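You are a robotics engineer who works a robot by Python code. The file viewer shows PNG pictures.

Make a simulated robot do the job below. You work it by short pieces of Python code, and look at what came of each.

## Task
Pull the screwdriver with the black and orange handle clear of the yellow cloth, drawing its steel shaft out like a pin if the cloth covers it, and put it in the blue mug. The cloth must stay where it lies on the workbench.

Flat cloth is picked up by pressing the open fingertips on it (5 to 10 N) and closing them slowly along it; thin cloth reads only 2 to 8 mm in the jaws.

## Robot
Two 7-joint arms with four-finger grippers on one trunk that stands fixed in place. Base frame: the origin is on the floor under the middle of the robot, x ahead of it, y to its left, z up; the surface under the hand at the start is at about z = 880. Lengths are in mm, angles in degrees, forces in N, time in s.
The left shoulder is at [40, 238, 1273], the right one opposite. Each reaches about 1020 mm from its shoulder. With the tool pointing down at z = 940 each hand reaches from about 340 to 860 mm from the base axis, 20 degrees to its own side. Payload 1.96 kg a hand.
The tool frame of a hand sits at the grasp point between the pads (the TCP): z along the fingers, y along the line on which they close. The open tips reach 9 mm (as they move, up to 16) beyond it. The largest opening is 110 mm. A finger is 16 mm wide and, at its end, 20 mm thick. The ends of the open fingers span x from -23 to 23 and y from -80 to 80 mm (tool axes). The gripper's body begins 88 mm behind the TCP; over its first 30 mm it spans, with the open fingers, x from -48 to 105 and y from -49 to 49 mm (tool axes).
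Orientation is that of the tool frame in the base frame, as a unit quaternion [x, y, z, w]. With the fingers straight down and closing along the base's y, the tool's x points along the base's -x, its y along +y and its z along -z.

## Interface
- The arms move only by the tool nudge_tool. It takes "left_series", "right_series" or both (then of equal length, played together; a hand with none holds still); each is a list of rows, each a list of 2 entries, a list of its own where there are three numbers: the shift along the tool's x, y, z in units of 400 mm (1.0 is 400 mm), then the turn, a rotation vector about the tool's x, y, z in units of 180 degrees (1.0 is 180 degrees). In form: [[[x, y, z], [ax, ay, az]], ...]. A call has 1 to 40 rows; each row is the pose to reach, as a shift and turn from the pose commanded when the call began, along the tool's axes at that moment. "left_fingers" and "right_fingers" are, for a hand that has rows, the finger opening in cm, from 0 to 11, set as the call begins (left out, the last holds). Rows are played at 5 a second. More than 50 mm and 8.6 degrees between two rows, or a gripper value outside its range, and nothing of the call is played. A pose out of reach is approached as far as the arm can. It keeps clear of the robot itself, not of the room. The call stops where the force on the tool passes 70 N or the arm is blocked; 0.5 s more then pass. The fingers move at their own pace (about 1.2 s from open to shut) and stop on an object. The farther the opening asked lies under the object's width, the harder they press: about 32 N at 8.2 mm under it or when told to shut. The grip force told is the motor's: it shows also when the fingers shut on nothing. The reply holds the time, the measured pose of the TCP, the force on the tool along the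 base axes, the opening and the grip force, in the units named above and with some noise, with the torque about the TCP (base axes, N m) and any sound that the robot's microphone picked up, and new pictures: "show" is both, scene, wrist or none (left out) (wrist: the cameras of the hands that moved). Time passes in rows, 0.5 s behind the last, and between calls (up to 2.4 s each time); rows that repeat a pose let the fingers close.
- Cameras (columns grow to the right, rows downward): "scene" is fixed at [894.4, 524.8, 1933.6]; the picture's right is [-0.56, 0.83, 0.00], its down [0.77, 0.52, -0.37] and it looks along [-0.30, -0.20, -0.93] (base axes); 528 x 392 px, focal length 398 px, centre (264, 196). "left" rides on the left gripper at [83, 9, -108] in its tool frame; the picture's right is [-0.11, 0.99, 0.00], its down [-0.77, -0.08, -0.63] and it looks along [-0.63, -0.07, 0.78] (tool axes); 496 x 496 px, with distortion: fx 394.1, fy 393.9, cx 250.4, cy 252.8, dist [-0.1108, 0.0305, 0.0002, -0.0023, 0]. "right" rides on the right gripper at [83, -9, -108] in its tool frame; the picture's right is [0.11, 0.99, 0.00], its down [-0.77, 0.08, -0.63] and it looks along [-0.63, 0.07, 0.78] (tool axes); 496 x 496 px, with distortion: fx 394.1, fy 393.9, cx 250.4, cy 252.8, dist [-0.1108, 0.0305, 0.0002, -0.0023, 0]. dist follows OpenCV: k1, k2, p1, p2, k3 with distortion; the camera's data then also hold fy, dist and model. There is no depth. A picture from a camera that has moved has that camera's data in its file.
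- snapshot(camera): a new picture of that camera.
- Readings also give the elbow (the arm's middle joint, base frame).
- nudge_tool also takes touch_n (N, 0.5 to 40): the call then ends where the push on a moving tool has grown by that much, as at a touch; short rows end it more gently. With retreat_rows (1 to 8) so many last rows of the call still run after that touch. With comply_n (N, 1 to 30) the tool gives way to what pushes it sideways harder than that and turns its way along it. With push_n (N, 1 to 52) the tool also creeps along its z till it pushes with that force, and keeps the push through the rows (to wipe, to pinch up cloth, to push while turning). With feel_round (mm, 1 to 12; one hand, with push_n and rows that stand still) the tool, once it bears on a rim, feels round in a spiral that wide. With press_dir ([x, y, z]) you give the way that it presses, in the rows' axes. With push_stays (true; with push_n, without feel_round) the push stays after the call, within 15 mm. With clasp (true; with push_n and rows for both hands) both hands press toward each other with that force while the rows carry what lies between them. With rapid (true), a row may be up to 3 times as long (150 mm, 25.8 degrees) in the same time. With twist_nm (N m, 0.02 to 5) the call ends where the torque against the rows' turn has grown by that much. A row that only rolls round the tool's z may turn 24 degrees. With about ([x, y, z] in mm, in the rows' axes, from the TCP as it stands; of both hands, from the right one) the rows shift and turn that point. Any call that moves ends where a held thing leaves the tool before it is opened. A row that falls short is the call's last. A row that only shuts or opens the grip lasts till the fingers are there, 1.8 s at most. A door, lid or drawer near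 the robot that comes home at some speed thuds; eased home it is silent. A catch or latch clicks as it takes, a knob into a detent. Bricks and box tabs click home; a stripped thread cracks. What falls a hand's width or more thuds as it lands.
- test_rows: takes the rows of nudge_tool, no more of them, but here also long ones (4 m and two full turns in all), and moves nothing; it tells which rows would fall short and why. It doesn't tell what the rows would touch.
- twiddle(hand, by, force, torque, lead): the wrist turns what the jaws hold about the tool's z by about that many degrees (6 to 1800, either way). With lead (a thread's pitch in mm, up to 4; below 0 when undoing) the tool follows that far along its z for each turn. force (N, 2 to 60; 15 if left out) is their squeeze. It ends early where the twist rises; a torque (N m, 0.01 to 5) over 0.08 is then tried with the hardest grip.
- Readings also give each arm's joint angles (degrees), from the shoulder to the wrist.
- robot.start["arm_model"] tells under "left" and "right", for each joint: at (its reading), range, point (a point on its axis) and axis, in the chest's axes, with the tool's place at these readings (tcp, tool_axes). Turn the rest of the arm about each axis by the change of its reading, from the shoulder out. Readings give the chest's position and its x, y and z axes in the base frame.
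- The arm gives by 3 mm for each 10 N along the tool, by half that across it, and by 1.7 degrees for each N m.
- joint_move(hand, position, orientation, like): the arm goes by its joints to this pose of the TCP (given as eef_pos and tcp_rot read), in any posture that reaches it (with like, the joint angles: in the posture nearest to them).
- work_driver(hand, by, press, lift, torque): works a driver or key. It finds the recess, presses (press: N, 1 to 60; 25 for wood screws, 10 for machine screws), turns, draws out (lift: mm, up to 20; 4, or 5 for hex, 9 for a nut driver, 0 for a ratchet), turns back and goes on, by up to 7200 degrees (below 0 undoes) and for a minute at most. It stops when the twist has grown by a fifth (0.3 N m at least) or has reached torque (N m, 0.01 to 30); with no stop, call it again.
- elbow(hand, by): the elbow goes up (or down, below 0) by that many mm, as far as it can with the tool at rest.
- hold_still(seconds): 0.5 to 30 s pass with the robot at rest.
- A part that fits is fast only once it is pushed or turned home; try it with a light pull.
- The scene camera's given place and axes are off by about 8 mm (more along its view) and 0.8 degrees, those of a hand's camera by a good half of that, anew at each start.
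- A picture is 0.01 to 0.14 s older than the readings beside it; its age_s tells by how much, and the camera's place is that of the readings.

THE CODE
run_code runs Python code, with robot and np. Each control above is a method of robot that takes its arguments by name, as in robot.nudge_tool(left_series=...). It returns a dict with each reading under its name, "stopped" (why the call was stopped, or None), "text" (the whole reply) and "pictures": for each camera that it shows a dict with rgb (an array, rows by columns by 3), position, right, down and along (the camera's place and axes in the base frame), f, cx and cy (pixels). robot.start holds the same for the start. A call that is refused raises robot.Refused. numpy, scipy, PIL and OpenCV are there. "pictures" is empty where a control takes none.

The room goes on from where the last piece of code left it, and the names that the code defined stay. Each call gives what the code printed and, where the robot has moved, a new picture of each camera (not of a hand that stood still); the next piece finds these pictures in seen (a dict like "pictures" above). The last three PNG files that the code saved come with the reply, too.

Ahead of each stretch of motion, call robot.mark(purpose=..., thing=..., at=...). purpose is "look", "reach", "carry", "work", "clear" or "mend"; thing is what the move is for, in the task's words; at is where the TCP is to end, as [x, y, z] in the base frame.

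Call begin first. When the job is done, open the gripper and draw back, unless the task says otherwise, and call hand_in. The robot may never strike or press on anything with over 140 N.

Request:
begin()

```text
The code runs in /workdir/runs/start0.
time: 0.0
left_eef_pos: [375.1, 551.2, 1189.6]
left_tcp_rot: [0.0, 1.0, 0.0, 0.0]
left_wrist_force: [0.2, 0.7, -0.2]
left_torque: [-0.01, -0.03, 0.0]
left_grip_width: 110.1
left_finger_force: 0.1
left_joint angles: [95.1, -4.4, 71.3, 116.2, 28.3, 132.1, 17.3]
left_elbow: [477.9, 233.1, 1320.7]
right_eef_pos: [447.2, -0.2, 1219.8]
right_tcp_rot: [-0.203, 0.979, 0.001, 0.0]
right_wrist_force: [0.6, 0.2, 0.2]
right_torque: [-0.01, 0.0, -0.03]
right_grip_width: 110.1
right_finger_force: 0.1
right_joint angles: [108.3, 18.0, -84.3, 111.8, -107.6, 114.9, -146.1]
right_elbow: [448.2, -345.2, 1413.3]
chest position: [-0.8, 0.0, 1273.9]
chest axes: [[1.0, 0.0, 0.0], [0.0, 1.0, 0.0], [0.0, 0.0, 1.0]]
at 0 s; pictures: scene, right, left
```

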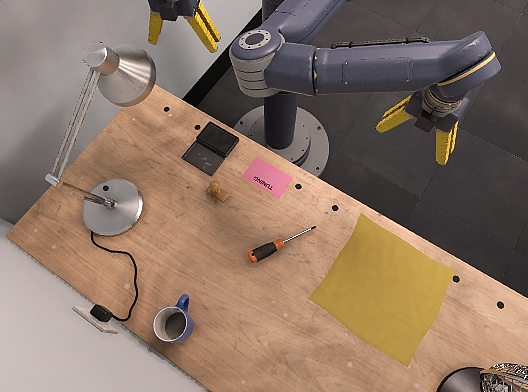

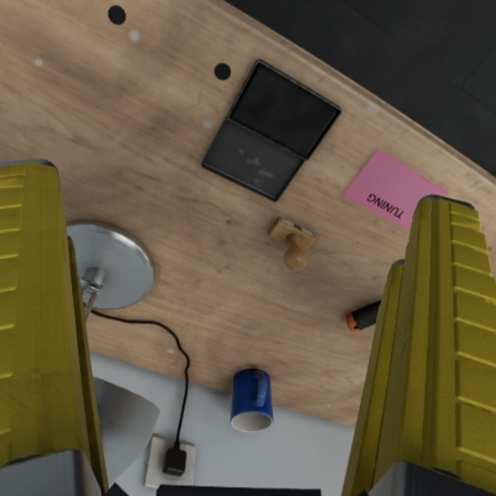

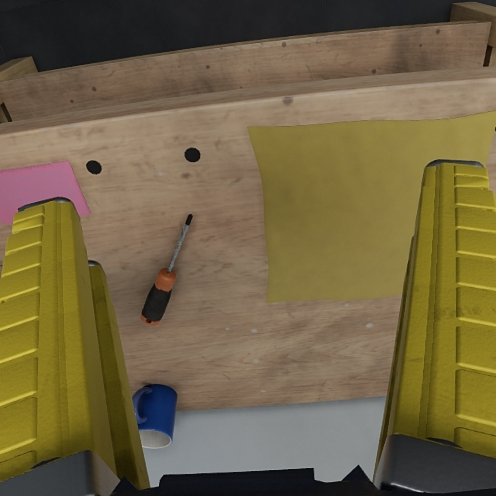

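```python
import cv2
from PIL import Image
S=robot.start
print(S.keys())
for k,p in S['pictures'].items():
    print(k,{a:(b if a!='rgb' else b.shape) for a,b in p.items()})
print(S['arm_model'])
def crop(p,box,s,name):
    im=Image.fromarray(p['rgb']).crop(box); im=im.resize((im.width*s,im.height*s),Image.BICUBIC); im.save(name)
crop(S['pictures']['scene'],(140,200,340,360),6,'a.png')
crop(S['pictures']['left'],(90,195,290,465),4,'b.png')
crop(S['pictures']['right'],(210,280,410,450),5,'c.png')
```

```text
dict_keys(['stopped', 'text', 'time', 'left_eef_pos', 'left_tcp_rot', 'left_wrist_force', 'left_torque', 'left_grip_width', 'left_finger_force', 'left_joint angles', 'left_elbow', 'right_eef_pos', 'right_tcp_rot', 'right_wrist_force', 'right_torque', 'right_grip_width', 'right_finger_force', 'right_joint angles', 'right_elbow', 'chest position', 'chest axes', 'pictures', 'arm_model'])
scene {'position': array([ 894.4,  524.8, 1933.6]), 'right': array([-0.5562,  0.8311,  0.    ]), 'down': array([ 0.7736,  0.5177, -0.3654]), 'along': array([-0.3037, -0.2032, -0.9308]), 'f': 398.2, 'cx': 264.0, 'cy': 196.0, 'age_s': 0.051, 'rgb': (392, 528, 3)}
right {'position': array([ 372.8,  -41.1, 1325.4]), 'right': array([-0.4935,  0.8697,  0.001 ]), 'down': array([0.6756, 0.3826, 0.6303]), 'along': array([ 0.5478,  0.3116, -0.7764]), 'f': 394.1, 'cx': 250.4, 'cy': 252.8, 'fy': 393.9, 'dist': array([-0.1108,  0.0305,  0.0002, -0.0023,  0.    ]), 'model': 'radial', 'age_s': 0.027, 'rgb': (496, 496, 3)}
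left {'position': array([ 289.5,  559.4, 1296.4]), 'right': array([1.065e-01, 9.943e-01, 2.000e-04]), 'down': array([ 0.7724, -0.0828,  0.6297]), 'along': array([ 0.6261, -0.0669, -0.7768]), 'f': 394.1, 'cx': 250.4, 'cy': 252.8, 'fy': 393.9, 'dist': array([-0.1108,  0.0305,  0.0002, -0.0023,  0.    ]), 'model': 'radial', 'age_s': 0.02, 'rgb': (496, 496, 3)}
{'left': {'at': [95.05, -4.44, 71.34, 116.22, 28.33, 132.11, 17.28], 'range': [[-66.0, 170.0], [-23.0, 147.0], [-147.0, 147.0], [2.0, 144.0], [-164.0, 164.0], [-164.0, 164.0], [-172.0, 172.0]], 'point': [[40.0, 161.1, 0.0], [40.0, 238.3, 0.0], [171.8, 228.0, 11.7], [481.0, 235.3, 49.6], [467.3, 343.7, 84.8], [374.2, 549.6, 143.8], [374.2, 549.6, 88.8]], 'axis': [[0.0, -1.0, 0.0], [-0.0881, 0.0, 0.9961], [-0.9931, 0.0774, -0.0878], [-0.1081, -0.319, 0.9416], [0.3985, -0.8816, -0.2529], [-0.2573, -0.827, 0.4998], [-0.0002, -0.0003, 1.0]], 'slides': [False, False, False, False, False, False, False], 'tcp': [374.3, 549.7, -84.0], 'tool_axes': [[-1.0, 0.0, -0.0002], [0.0, 1.0, 0.0003], [0.0002, 0.0003, -1.0]]}, 'right': {'at': [108.32, 17.98, -84.26, 111.81, -107.58, 114.88, -146.07], 'range': [[-66.0, 170.0], [-23.0, 147.0], [-147.0, 147.0], [2.0, 144.0], [-164.0, 164.0], [-164.0, 164.0], [-172.0, 172.0]], 'point': [[40.0, -161.1, 0.0], [40.0, -238.3, 0.0], [159.9, -279.3, 39.7], [448.2, -343.6, 138.6], [468.8, -232.3, 157.5], [446.8, -0.3, 173.1], [446.8, -0.2, 118.1]], 'axis': [[0.0, -1.0, 0.0], [0.3143, 0.0, -0.9493], [0.903, -0.3087, 0.2989], [-0.342, -0.0951, 0.9349], [-0.094, 0.9933, 0.0667], [-0.7293, 0.468, -0.499], [-0.0008, 0.0013, -1.0]], 'slides': [False, False, False, False, False, False, False], 'tcp': [446.7, 0.0, -54.8], 'tool_axes': [[-0.9178, -0.3971, 0.0002], [-0.3971, 0.9178, 0.0015], [-0.0008, 0.0013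, -1.0]]}}
at 0 s; pictures: a.png, b.png, c.png
```

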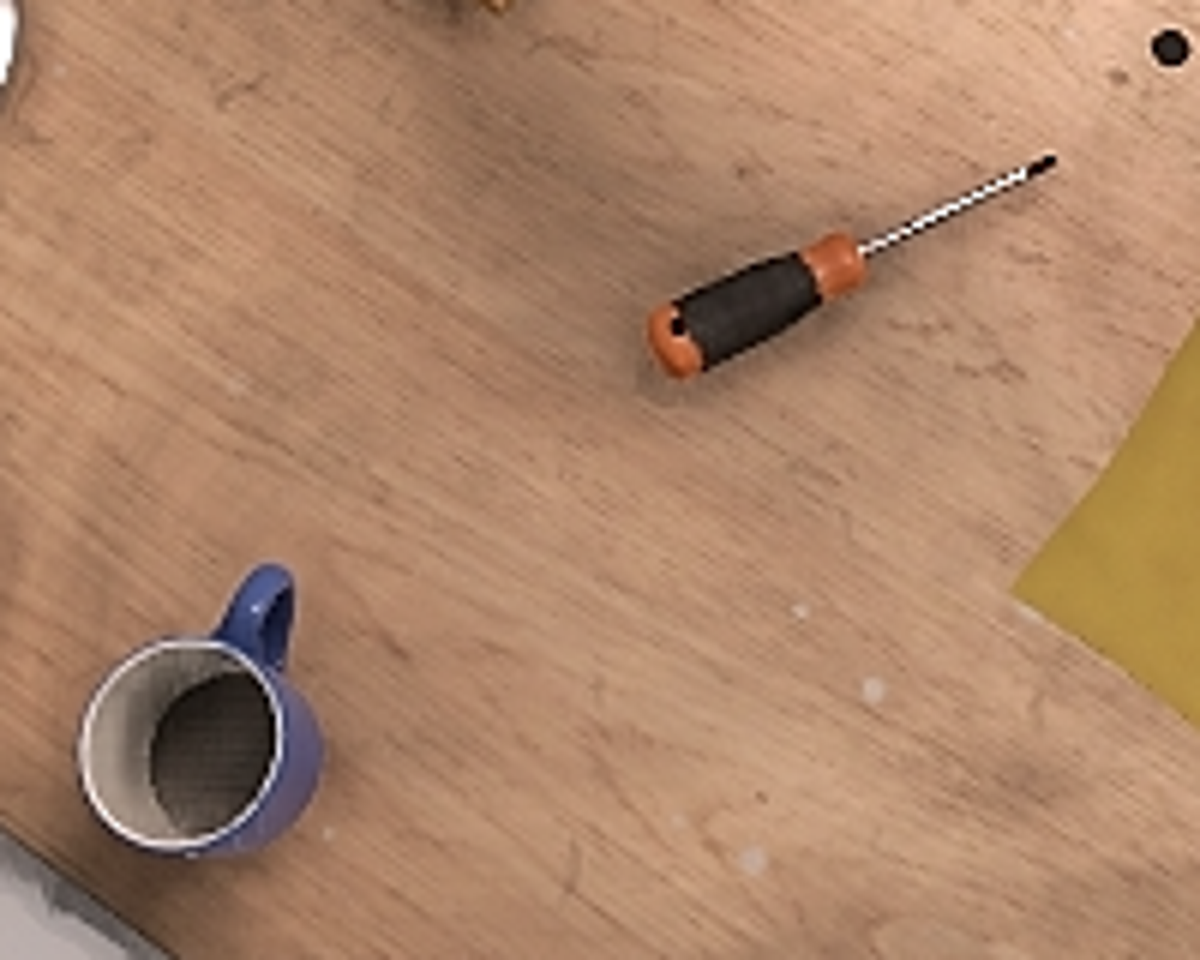

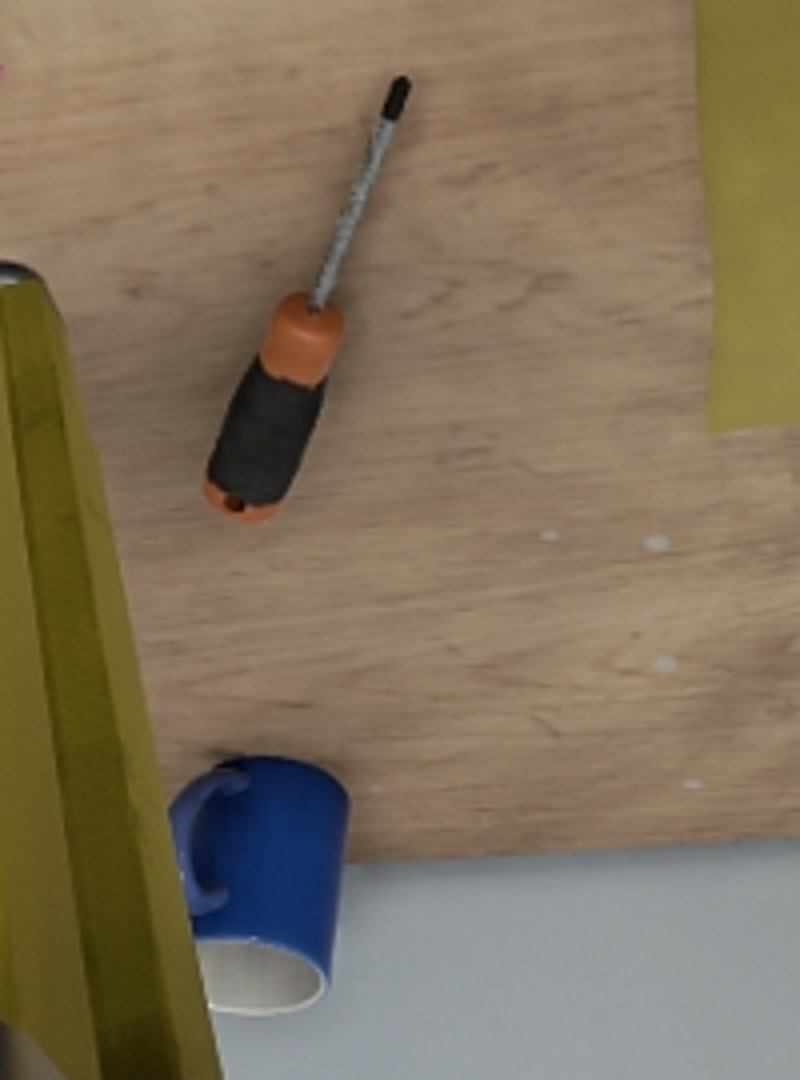

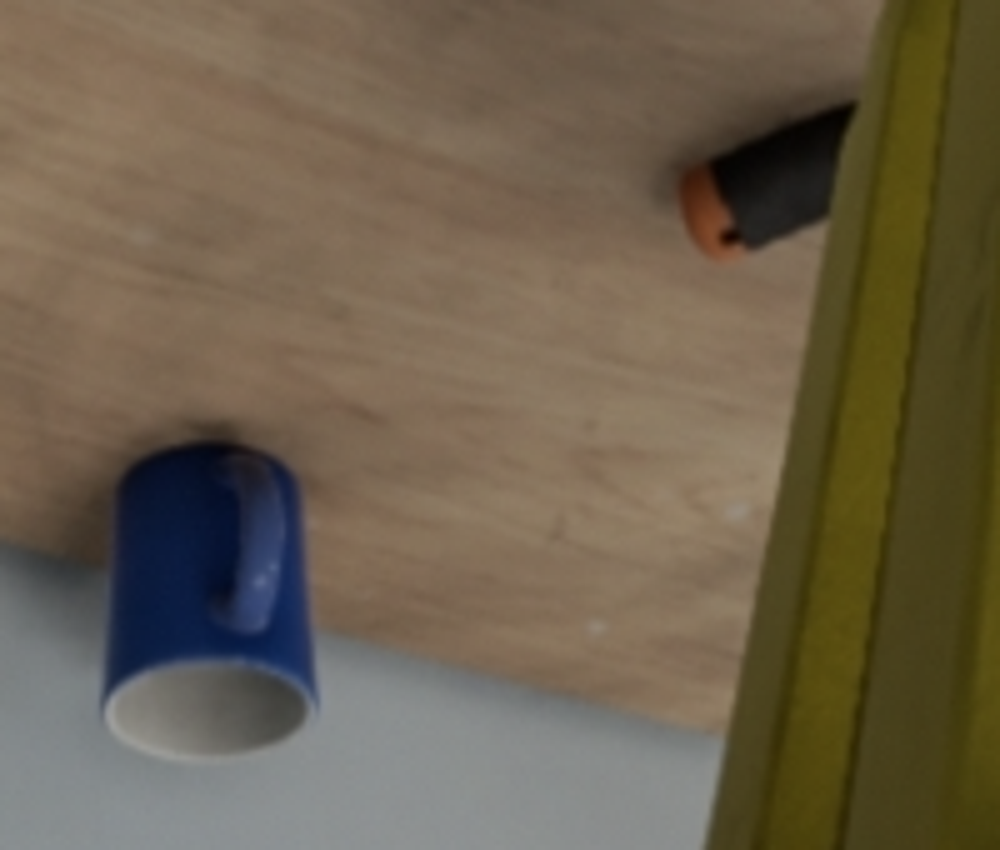

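```python
from scipy.spatial.transform import Rotation as Rot
def ray(p,u,v):
    fy=p.get('fy',p['f'])
    if 'dist' in p:
        K=np.array([[p['f'],0,p['cx']],[0,fy,p['cy']],[0,0,1.]])
        x,y=cv2.undistortPoints(np.array([[[u,v]]],float),K,np.array(p['dist']))[0,0]
    else: x,y=(u-p['cx'])/p['f'],(v-p['cy'])/fy
    d=p['right']*x+p['down']*y+p['along']
    return np.array(p['position'],float),d/np.linalg.norm(d)
def proj(p,X):
    X=np.atleast_2d(X)-p['position']
    c=np.stack([X@p['right'],X@p['down'],X@p['along']],1)
    K=np.array([[p['f'],0,p['cx']],[0,p.get('fy',p['f']),p['cy']],[0,0,1.]])
    return cv2.projectPoints(c,np.zeros(3),np.zeros(3),K,np.array(p.get('dist',np.zeros(5)),float))[0][:,0]
def onz(p,u,v,z):
    o,d=ray(p,u,v); return o+d*(z-o[2])/d[2]
def tri(obs):
    A=np.zeros((3,3));b=np.zeros(3)
    rs=[ray(*o) for o in obs]
    for o,d in rs:
        M=np.eye(3)-np.outer(d,d);A+=M;b+=M@o
    X=np.linalg.solve(A,b)
    return X.round(1),[round(float(np.linalg.norm(np.cross(X-o,d))),1) for o,d in rs]
sc,L,R=[S['pictures'][k] for k in('scene','left','right')]
a=lambda u,v:(sc,140+u/6,200+v/6)
b=lambda u,v:(L,90+u/4,195+v/4)
c=lambda u,v:(R,210+u/5,280+v/5)
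print('tip',tri([a(1056,158),b(403,76)]))
print('neck',tri([a(860,252),b(316,307)]))
print('hole',tri([a(678,326),b(235,503),c(731,238)]))
print('spot1',tri([a(800,610),b(549,536),c(738,510)]))
print('spot2',tri([a(873,690),b(656,543)]))
print('spot3',tri([a(752,860),b(664,663)]))
print('spot4',tri([a(328,832),b(376,789)]))
print('spot4',tri([a(752,860),b(664,663),c(738,510)]))
print('mugrim',tri([a(180,745),b(255,975),c(209,710)]))
print('cloth',tri([a(1012,595),b(708,432)]))
print('dog',tri([a(1170,47),(L,192.5,155)]))
for z in (880,895):
  print(z,[onz(*o,z).round() for o in (a(1056,158),a(860,252),a(655,352),b(403,76),b(316,307),b(236,520))])
Image.fromarray(sc['rgb']).resize((1584,1176),Image.BICUBIC).save('a.png')
Image.fromarray(L['rgb']).resize((992,992),Image.BICUBIC).save('b.png')
Image.fromarray(R['rgb']).resize((992,992),Image.BICUBIC).save('c.png')
```

```text
tip (array([548.2, 461.4, 890.3]), [3.4, 3.4])
neck (array([635.8, 412.3, 893.6]), [2.4, 2.4])
hole (array([716.5, 362.2, 906.6]), [7.5, 1.3, 6.6])
spot1 (array([798.7, 465.9, 898.5]), [20.6, 26.8, 41.5])
spot2 (array([790. , 516.5, 878.8]), [4.6, 4.6])
spot3 (array([874.9, 511.5, 877.1]), [4.5, 4.5])
spot4 (array([963.7, 359.9, 877.5]), [3.3, 3.3])
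spot4 (array([879.2, 509.3, 873.2]), [7.8, 2.7, 5.6])
mugrim (array([969.1, 307.6, 968.1]), [4.9, 2.3, 6.0])
cloth (array([724.1, 543.9, 881.8]), [5.7, 5.7])
dog (array([472. , 477.9, 888.2]), [2.9, 2.9])
880 [array([546., 464., 880.]), array([633., 413., 880.]), array([723., 362., 880.]), array([554., 455., 880.]), array([647., 405., 880.]), array([757., 345., 880.])]
895 [array([551., 465., 895.]), array([637., 415., 895.]), array([725., 364., 895.]), array([545., 459., 895.]), array([634., 410., 895.]), array([740., 353., 895.])]
at 0 s; pictures: a.png, b.png, c.png
```

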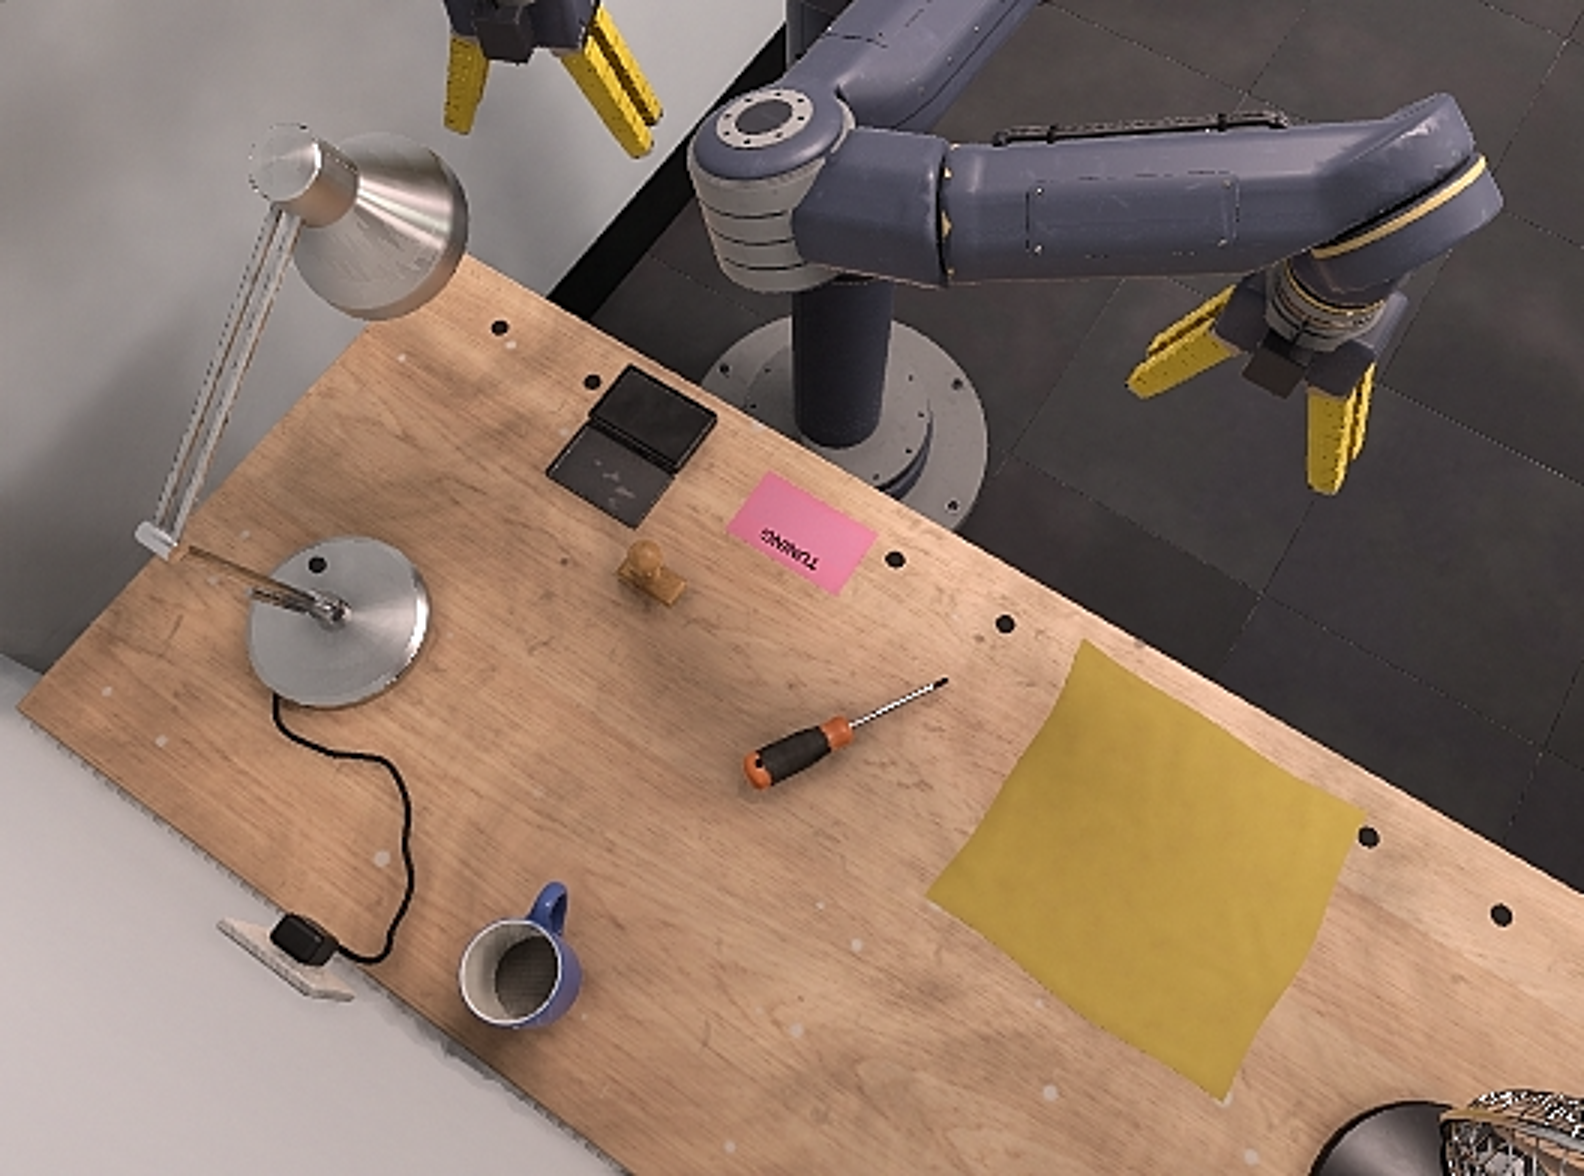

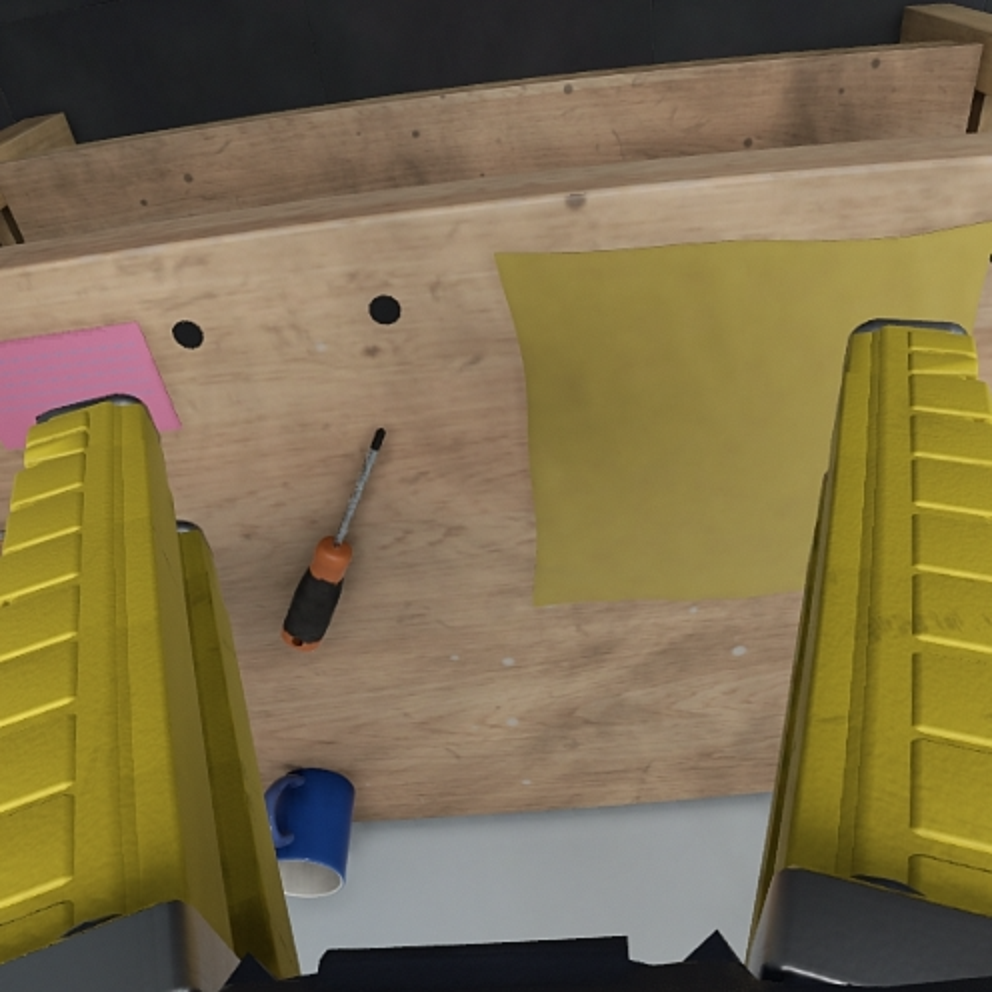

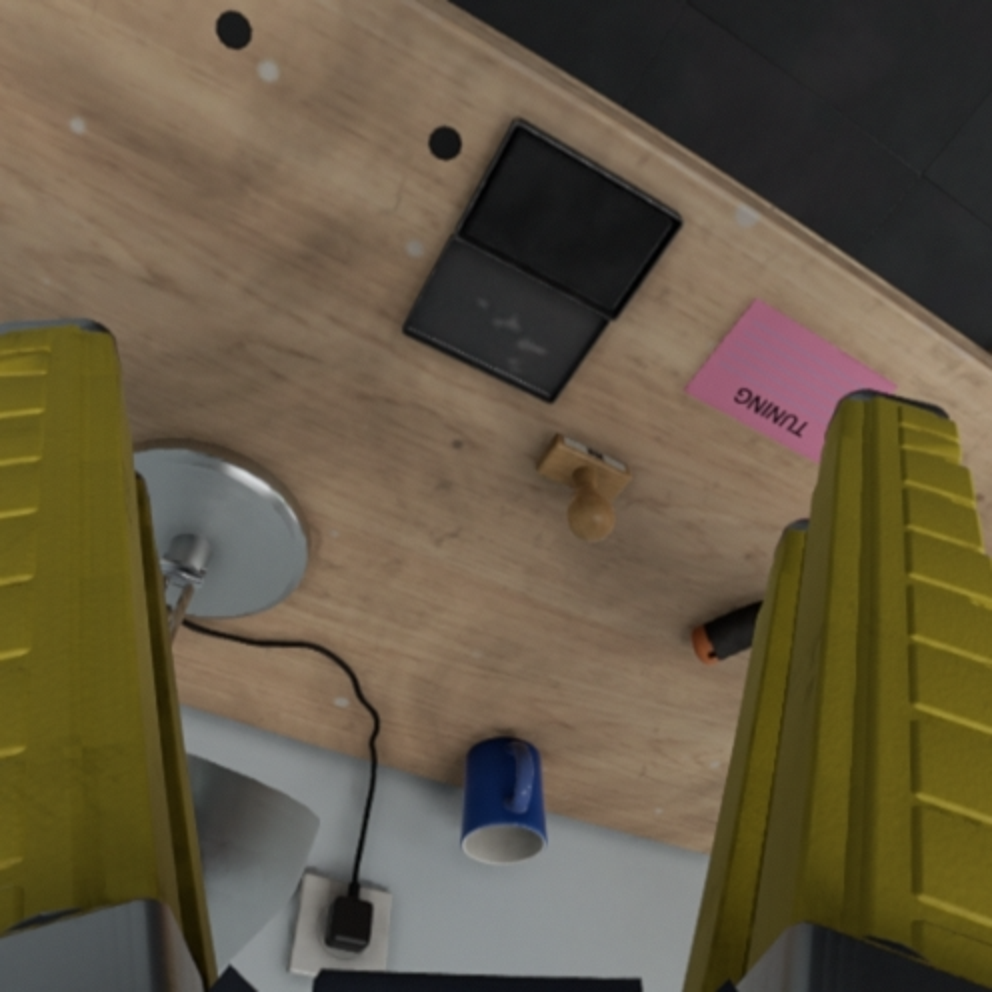

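```python
A=lambda u,v:(sc,u/3,v/3)
B=lambda u,v:(L,u/2,v/2)
C=lambda u,v:(R,u/2,v/2)
print('far edge',[onz(*o,880).round() for o in (A(18,710),A(635,1176),B(360,822),B(770,794),C(185,708),C(705,853))])
print('plug',tri([A(302,938),C(349,925)]))
print('stamp',tri([A(645,556),C(591,516)]))
print('mug handle top',tri([a(257,608),c(262,582)]), onz(*a(275,563),935))
print('rim',[onz(*o,970).round() for o in (a(78,745),a(283,745),a(180,637),a(180,853))])
def frame(z,x):
    z=np.array(z,float);z/=np.linalg.norm(z);x=np.array(x,float);x=x-z*(x@z);x/=np.linalg.norm(x)
    return Rot.from_matrix(np.stack([x,np.cross(z,x),z],1))
cmd=[np.array(S['left_eef_pos'],float),Rot.from_quat(S['left_tcp_rot'])]
def rows(poses):
    p0,r0=cmd
    return [[(r0.inv().apply(np.array(p)-p0)/400).tolist(),((r0.inv()*r).as_rotvec()/np.pi).tolist()] for p,r in poses]
d=np.array([548.2-727,461.4-360,0]);d/=np.linalg.norm(d)
tilt=np.radians(10)
Rg=frame(d*np.sin(tilt)+np.array([0,0,-1])*np.cos(tilt),d)
Pg=np.array([635.8,412.3,899])-62*d
tipdir_t=Rg.inv().apply(d)
def mugpose(yaw,lean,tip,Lt=162):
    y=np.radians(yaw);f=np.array([np.cos(y),np.sin(y),0])
    r=frame(f*np.cos(tilt)+np.array([0,0,-1])*np.sin(tilt),[0,0,-1])
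    r=Rot.from_rotvec(f*np.radians(lean))*r
    return np.array(tip)-r.apply(tipdir_t)*Lt,r
for yaw in (0,-10,-20):
  for lean in (20,-20):
    P=[(Pg-Rg.apply([0,0,90]),Rg),(Pg,Rg),(Pg+[0,0,100],Rg),mugpose(yaw,0,[969,307,1000]),mugpose(yaw,lean,[969,307+np.sign(lean)*25,886])]
    t=robot.test_rows(left_series=rows(P))
    print(yaw,lean,P[-1][0].round(),t['text'])
```

```text
far edge [array([1042., -225.,  880.]), array([1037.,  470.,  880.]), array([1031.,  333.,  880.]), array([1027.,  754.,  880.]), array([1049.,   -0.,  880.]), array([1030.,  612.,  880.])]
plug (array([1025.1,  186.5, 1048.1]), [3.6, 3.6])
stamp (array([621.5, 174.3, 936.3]), [6.4, 6.4])
mug handle top (array([911.1, 294.9, 948.7]), [4.9, 4.9]) [890.04290846 290.79756781 935.        ]
rim [array([987., 278., 970.]), array([943., 344., 970.]), array([933., 286., 970.]), array([995., 335., 970.])]
0 20 [ 969.  277. 1038.] left hand would fall short: row 5 (row 5: joint 3, 5 at its end (1 is at the shoulder); short by 75.0 mm and 12.0 degrees; another posture of the arm reaches the last pose)
0 -20 [ 969.  337. 1038.] every row is in reach
-10 20 [ 959.  277. 1038.] every row is in reach
-10 -20 [ 979.  337. 1038.] every row is in reach
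-20 20 [ 950.  280. 1038.] every row is in reach
-20 -20 [ 988.  334. 1038.] every row is in reach
at 0 s; pictures: scene
```

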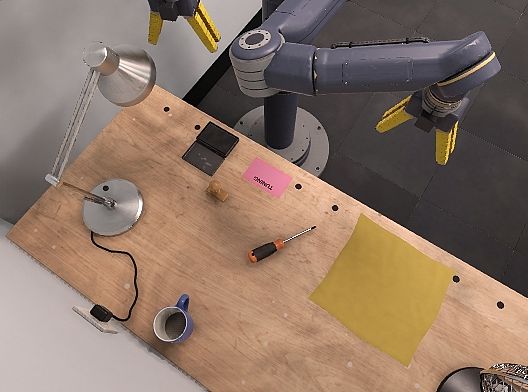

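```python
from scipy.spatial.transform import Slerp
def ease(n,a=0.25):
    t=np.linspace(0,1,n+1)[1:]
    v=1/(1-a)
    return np.where(t<a,v*t*t/(2*a),np.where(t>1-a,1-v*(1-t)**2/(2*a),v*(t-a/2))).clip(0,1)
def bez(pts,s):
    pts=[np.array(p,float) for p in pts]
    while len(pts)>1: pts=[p*(1-s)+q*s for p,q in zip(pts[:-1],pts[1:])]
    return pts[0]
def sample(fn,mm=42,deg=7.5,a=0.25,nmin=2):
    ss=np.linspace(0,1,401);ps=[fn(s) for s in ss]
    c=np.concatenate([[0],np.cumsum([max(np.linalg.norm(q[0]-p[0])/mm,np.degrees((p[1].inv()*q[1]).magnitude())/deg)+1e-9 for p,q in zip(ps[:-1],ps[1:])])])
    n=max(nmin,int(np.ceil(c[-1]/(1-a))))
    return [fn(float(np.interp(e*c[-1],c,ss))) for e in ease(n,a)]
def path(pts,r1,**k):
    sl=Slerp([0,1],Rot.concatenate([cmd[1],r1]));p0=cmd[0].copy()
    return sample(lambda s:(bez([p0]+list(pts),s),sl(s)),**k)
def go(poses,**k):
    r=robot.nudge_tool(left_series=rows(poses),**k)
    if r['stopped'] is None: cmd[:]=[np.array(poses[-1][0],float),poses[-1][1]]
    else: cmd[:]=[np.array(r['left_eef_pos'],float),Rot.from_quat(r['left_tcp_rot'])]
    print('stopped',r['stopped']);print('\n'.join(l for l in r['text'].split('\n') if not l.startswith(('right','chest'))))
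    print('cmd',cmd[0].round(1),cmd[1].as_quat().round(3))
    return r
Ppre=Pg-Rg.apply([0,0,75])
P=path([Ppre-Rg.apply([0,0,110])],Rg)
print(len(P),robot.test_rows(left_series=rows(P))['text'])
robot.mark(purpose='reach',thing='screwdriver with the black and orange handle',at=Pg.round().tolist())
r1=go(P,left_fingers=7,show='both')
```

```text
13 every row is in reach
stopped None
time: 4.6
left_eef_pos: [716.1, 363.3, 1079.8]
left_tcp_rot: [0.252, 0.964, 0.021, -0.085]
left_wrist_force: [-0.2, 0.5, 0.2]
left_torque: [0.0, 0.0, -0.01]
left_grip_width: 70.9
left_finger_force: 2.9
left_joint angles: [105.0, -13.6, 119.7, 58.4, 24.7, 96.7, 85.4]
left_elbow: [466.9, 162.2, 1369.2]
left joints allow a turn about the tool's z of: [270.0, -130.0]
cmd [ 717.7  365.9 1081.2] [ 0.254  0.963  0.022 -0.084]
at 5 s; pictures: scene, left
```

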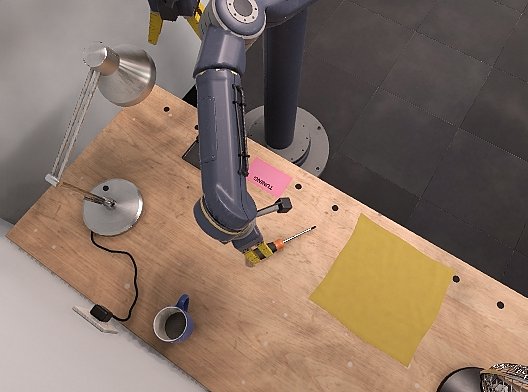

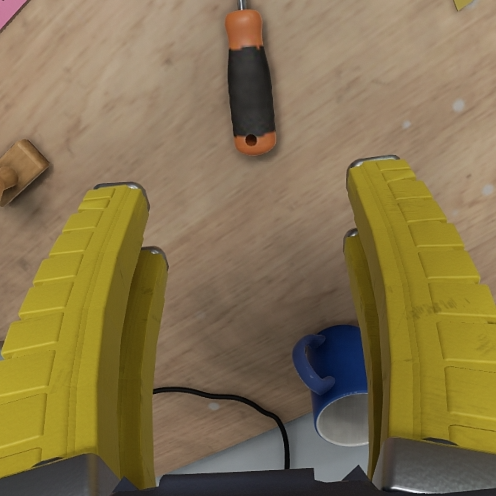

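```python
L2=seen['left'];sc2=seen['scene']
print({k:v for k,v in L2.items() if k!='rgb'})
print({k:v for k,v in r1['pictures']['left'].items() if k!='rgb'})
crop(L2,(196,0,496,210),4,'a.png')
crop(L2,(196,300,396,480),5,'b.png')
crop(sc2,(190,180,330,280),8,'c.png')
```

```text
{'position': array([ 665.9,  403.4, 1199.6]), 'right': array([ 0.5781,  0.8157, -0.0203]), 'down': array([ 0.7179, -0.4966,  0.4879]), 'along': array([ 0.3879, -0.2967, -0.8727]), 'f': 394.1, 'cx': 250.4, 'cy': 252.8, 'fy': 393.9, 'dist': array([-0.1108,  0.0305,  0.0002, -0.0023,  0.    ]), 'model': 'radial', 'age_s': 0.026}
{'position': array([ 665.9,  403.4, 1199.6]), 'right': array([ 0.5781,  0.8157, -0.0203]), 'down': array([ 0.7179, -0.4966,  0.4879]), 'along': array([ 0.3879, -0.2967, -0.8727]), 'f': 394.1, 'cx': 250.4, 'cy': 252.8, 'fy': 393.9, 'dist': array([-0.1108,  0.0305,  0.0002, -0.0023,  0.    ]), 'model': 'radial', 'age_s': 0.026}
at 5 s; pictures: a.png, b.png, c.png
```

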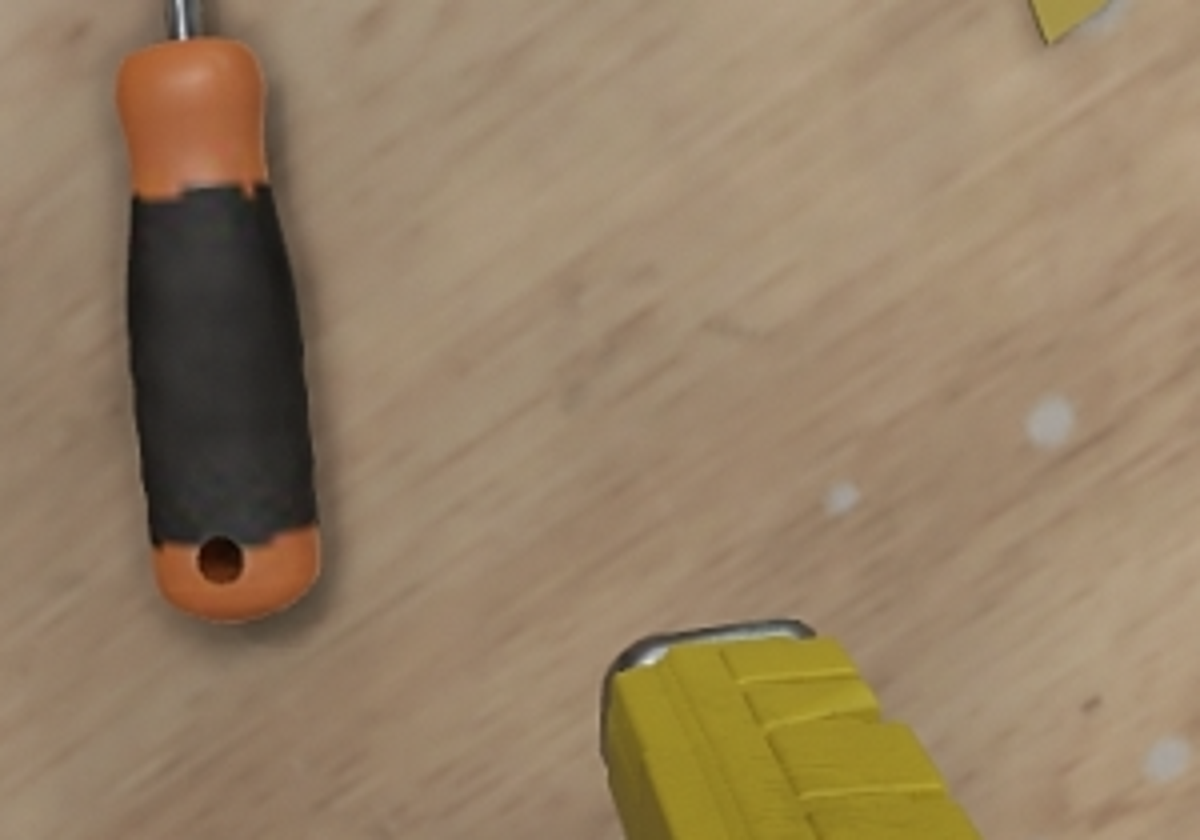

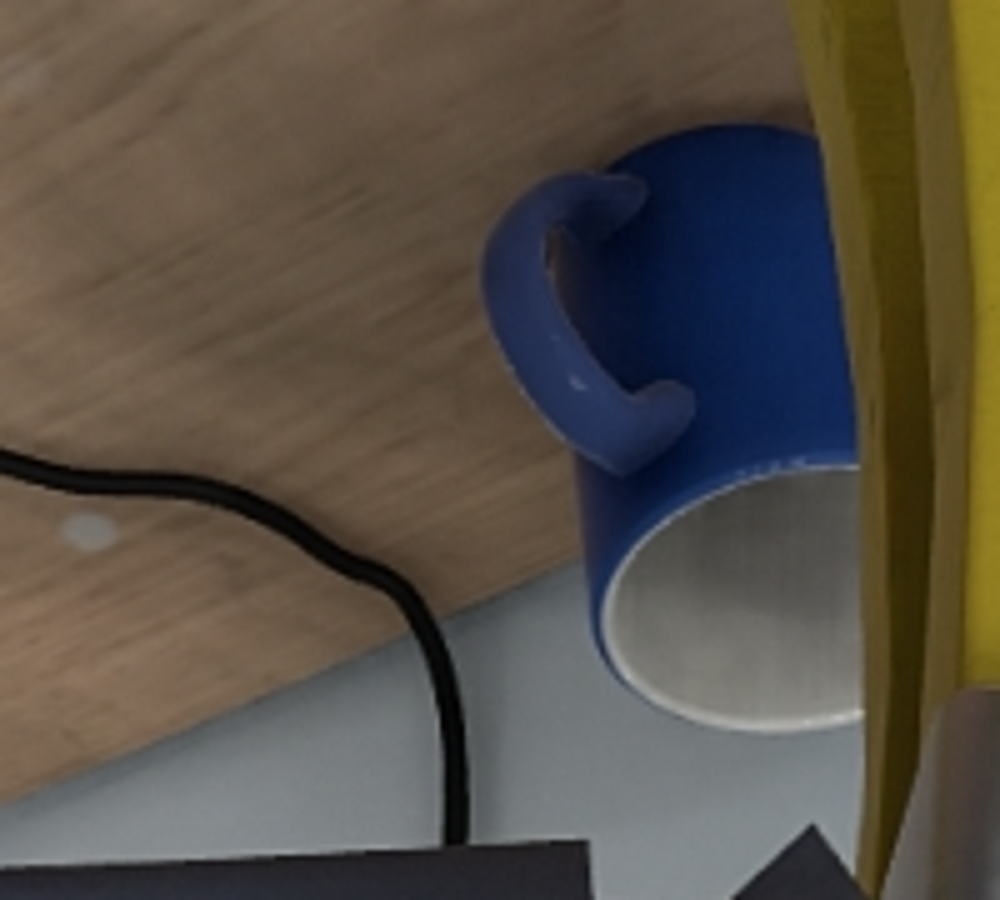

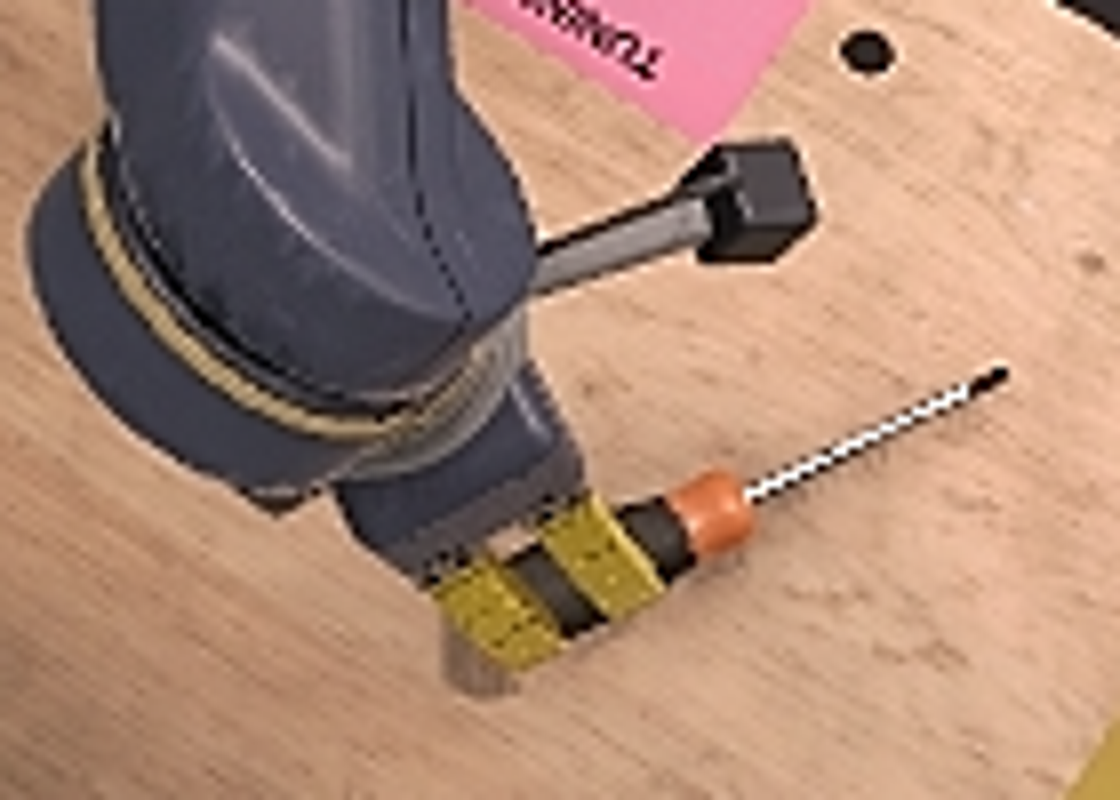

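```python
from scipy.optimize import least_squares
e=lambda u,v:(L2,196+u/4,v/4)
g=lambda u,v:(L2,196+u/5,300+v/5)
h=lambda u,v:(sc,190+u/8,180+v/8)
OB={'tip':([a(1056,158),b(403,76)],0),
'neck':([a(860,252),b(316,307),e(184,42)],0),
'hole':([a(678,326),b(235,503),c(731,238),e(221,560)],0),
's1':([a(800,610),b(549,536),e(842,497)],1),
's2':([a(873,690),b(656,543),e(1050,420)],1),
's3':([a(752,860),b(664,663),c(738,510),e(1166,760)],1),
's3b':([a(762,797),b(638,636),e(1091,705)],1),
's4':([a(328,832),b(376,789)],1),
's5':([A(381,859),C(342,702),g(90,531)],1),
's6':([A(730,1147),b(694,784),c(597,628)],1),
's7':([A(1050,1092),B(738,651)],1),
'cl':([a(1012,595),b(708,432),e(1047,45)],1),
'cl2':([A(1084,639),B(495,253)],1),
'd1':([A(1005,624),B(385,310)],1),
'd2':([A(895,559),B(187,334)],1),
'd3':([A(592,382),C(445,143)],1),
'd4':([A(500,327),C(234,30)],1),
'p1':([A(770,471),C(757,298)],1),
'p2':([A(727,531),C(687,389)],1),
'p3':([A(877,535),B(137,322)],1),
'p4':([A(835,596),B(181,428)],1),
'k':([A(564,562),C(457,443)],1)}
names=list(OB)
grp=lambda p:0 if p is sc else 2 if p is R else 1
def corr(p,x,k=None):
    k=grp(p) if k is None else k
    q=dict(p);M=np.stack([p['right'],p['down'],p['along']],1);v=x[6*k:6*k+6]
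    q['position']=p['position']+M@v[:3];M2=M@Rot.from_rotvec(np.radians(v[3:])).as_matrix()
    q['right'],q['down'],q['along']=M2.T;return q
def res(x):
    o=list(x[:18]/np.array([5,5,8,.5,.5,.5]+[2.7,2.7,4,.28,.28,.28]*2));o.append((x[18]-880)/4)
    for i,n in enumerate(names):
        X=x[19+3*i:22+3*i]
        for p,u,v in OB[n][0]: o+=list((proj(corr(p,x),X)[0]-[u,v])/0.6)
        if OB[n][1]:o.append((X[2]-x[18])/0.5)
    return np.array(o)
x0=np.concatenate([np.zeros(18),[880]]+[tri(OB[n][0])[0] for n in names])
f=least_squares(res,x0);X=f.x
print(X[:18].reshape(3,6).round(2),X[18],np.sqrt((f.fun**2).mean()),np.abs(f.fun).max())
for i,n in enumerate(names[:3]):print(n,X[19+3*i:22+3*i].round(1))
cc=lambda o:(corr(o[0],X),)+tuple(o[1:])
zt=X[18]
for l,r_ in (((117,90),(265,80)),((133,200),(270,185)),((128,300),(297,285)),((135,420),(308,405)),((152,545),(319,530))):
    p,q=onz(*cc(e(*l)),zt+16),onz(*cc(e(*r_)),zt+16);print(((p+q)/2).round(1),np.linalg.norm(p-q).round(1))
print('butt',onz(*cc(e(240,622)),zt+18))
rim=[a(82,745),a(280,745),a(185,641),a(180,850),c(106,710),c(313,710),c(210,660),c(210,760),b(327,982),b(255,1011),b(240,939),g(604,620),g(770,727),g(830,466),g(680,505),g(660,700)]
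def rr(v):
    return [np.linalg.norm(onz(*cc(o),v[2])[:2]-v[:2])-v[3] for o in rim]
m=least_squares(rr,[969,307,970,40]);print('mug',m.x.round(1),m.fun.round(1))
print('far edge',[onz(*cc(o),zt).round() for o in (A(18,710),A(635,1176),B(360,822),B(770,794),C(185,708),C(705,853),g(0,805),g(580,562))])
print('mug base',[np.linalg.norm(onz(*cc(o),zt)[:2]-m.x[:2]).round(1) for o in (g(740,124),g(650,145),c(200,441),b(280,757))])
```

```text
[[-1.03  2.3   6.56  0.08 -0.47  0.18]
 [-0.16  0.85 -5.35 -0.01  0.05  0.06]
 [ 2.27  0.02 -0.56 -0.04  0.22  0.22]] 877.2681046205129 0.3183803572845964 1.3371858506070835
tip [553.1 455.4 882.4]
neck [641.9 406.  887.6]
hole [717.7 360.4 908.7]
[648.6 402.9 893.3] 26.0
[664.  394.1 893.3] 24.8
[679.  385.7 893.3] 31.2
[697.5 374.6 893.3] 32.9
[718.4 363.1 893.3] 32.8
butt [732.3044504  354.47891493 895.26810462]
mug [967.5 304.5 972.5  37.7] [ 0.6 -0.4  0.6  0.2  0.2  0.2  0.3  0.6  0.5 -0.9 -1.3 -0.3 -0.5 -0.2
  0.8 -0.5]
far edge [array([1047., -236.,  877.]), array([1041.,  461.,  877.]), array([1041.,  330.,  877.]), array([1038.,  758.,  877.]), array([1049.,    4.,  877.]), array([1036.,  623.,  877.]), array([1043.,   34.,  877.]), array([1042.,  224.,  877.])]
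mug base [np.float64(34.9), np.float64(34.7), np.float64(33.6), np.float64(32.6)]
at 5 s; pictures: none, as the robot has not moved
```

```python
cmd[:]=[np.array(r1['left_eef_pos'],float),Rot.from_quat(r1['left_tcp_rot'])]
TIP=np.array([553.1,455.4,882.4]);MUG=np.array([967.5,304.5])
d=np.array([553.1-718.4,455.4-363.1,0]);d/=np.linalg.norm(d)
tg=np.radians(4)
Rg=frame(d*np.sin(tg)+np.array([0,0,-1])*np.cos(tg),d)
Pg=np.array([698.5,374.2,898.5])
P=path([Pg+[0,0,60],Pg],Rg,mm=32,a=0.35)
print(len(P),robot.test_rows(left_series=rows(P))['text'])
robot.mark(purpose='reach',thing='screwdriver with the black and orange handle',at=Pg.round().tolist())
r2=go(P)
```

```text
9 every row is in reach
stopped None
time: 6.7
left_eef_pos: [699.5, 377.3, 897.9]
left_tcp_rot: [0.255, 0.966, 0.01, -0.035]
left_wrist_force: [-0.7, -0.3, 0.9]
left_torque: [-0.03, 0.0, 0.0]
left_grip_width: 70.9
left_finger_force: 2.0
left_joint angles: [93.1, -12.8, 123.9, 64.6, 46.1, 74.2, 85.5]
left_elbow: [478.0, 165.5, 1278.6]
left joints allow a turn about the tool's z of: [270.0, -100.0]
cmd [698.5 374.2 898.5] [ 0.252  0.967  0.009 -0.034]
at 7 s; pictures: scene, left
```

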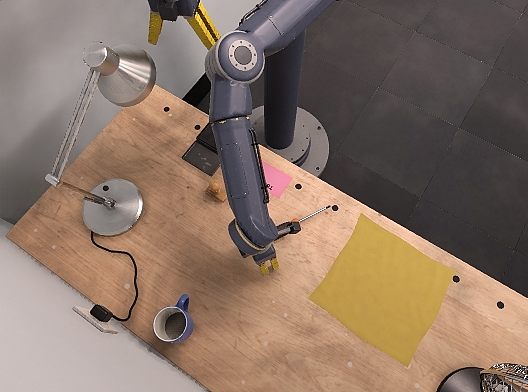

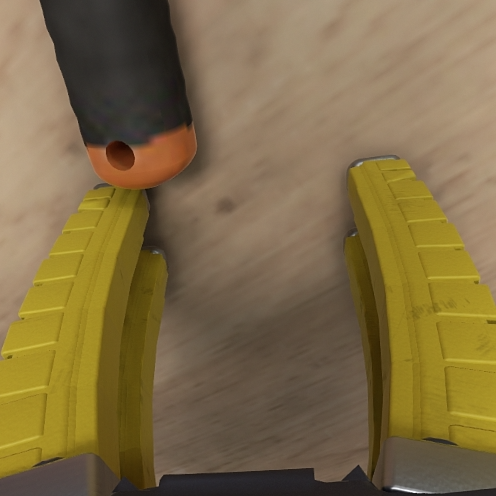

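```python
print(r2['text'])
L3a=seen['left']
L3=robot.snapshot(camera='left')['pictures']['left'];s_=robot.snapshot(camera='scene');sc3=s_['pictures']['scene'];R3=robot.snapshot(camera='right')['pictures']['right']
print(s_['text'])
print(np.abs(L3['rgb'].astype(int)-L3a['rgb']).mean())
crop(sc3,(220,180,370,290),8,'a.png')
crop(L3,(0,0,496,496),2,'b.png')
crop(R3,(0,0,496,496),2,'c.png')
```

```text
time: 6.7
left_eef_pos: [699.5, 377.3, 897.9]
left_tcp_rot: [0.255, 0.966, 0.01, -0.035]
left_wrist_force: [-0.7, -0.3, 0.9]
left_torque: [-0.03, 0.0, 0.0]
left_grip_width: 70.9
left_finger_force: 2.0
left_joint angles: [93.1, -12.8, 123.9, 64.6, 46.1, 74.2, 85.5]
left_elbow: [478.0, 165.5, 1278.6]
right_eef_pos: [447.2, -0.2, 1219.7]
right_tcp_rot: [-0.203, 0.979, 0.001, 0.0]
right_wrist_force: [-0.4, 0.3, -0.3]
right_torque: [-0.02, 0.0, -0.01]
right_grip_width: 110.1
right_finger_force: 0.0
right_joint angles: [108.3, 18.0, -84.3, 111.8, -107.6, 114.9, -146.1]
right_elbow: [448.2, -345.2, 1413.3]
left joints allow a turn about the tool's z of: [270.0, -100.0]
chest position: [-0.7, 0.0, 1273.9]
chest axes: [[1.0, 0.0, 0.0], [0.0, 1.0, 0.0], [0.0, 0.0, 1.0]]
taken
8.086446951959765
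at 7 s; pictures: a.png, b.png, c.png
```

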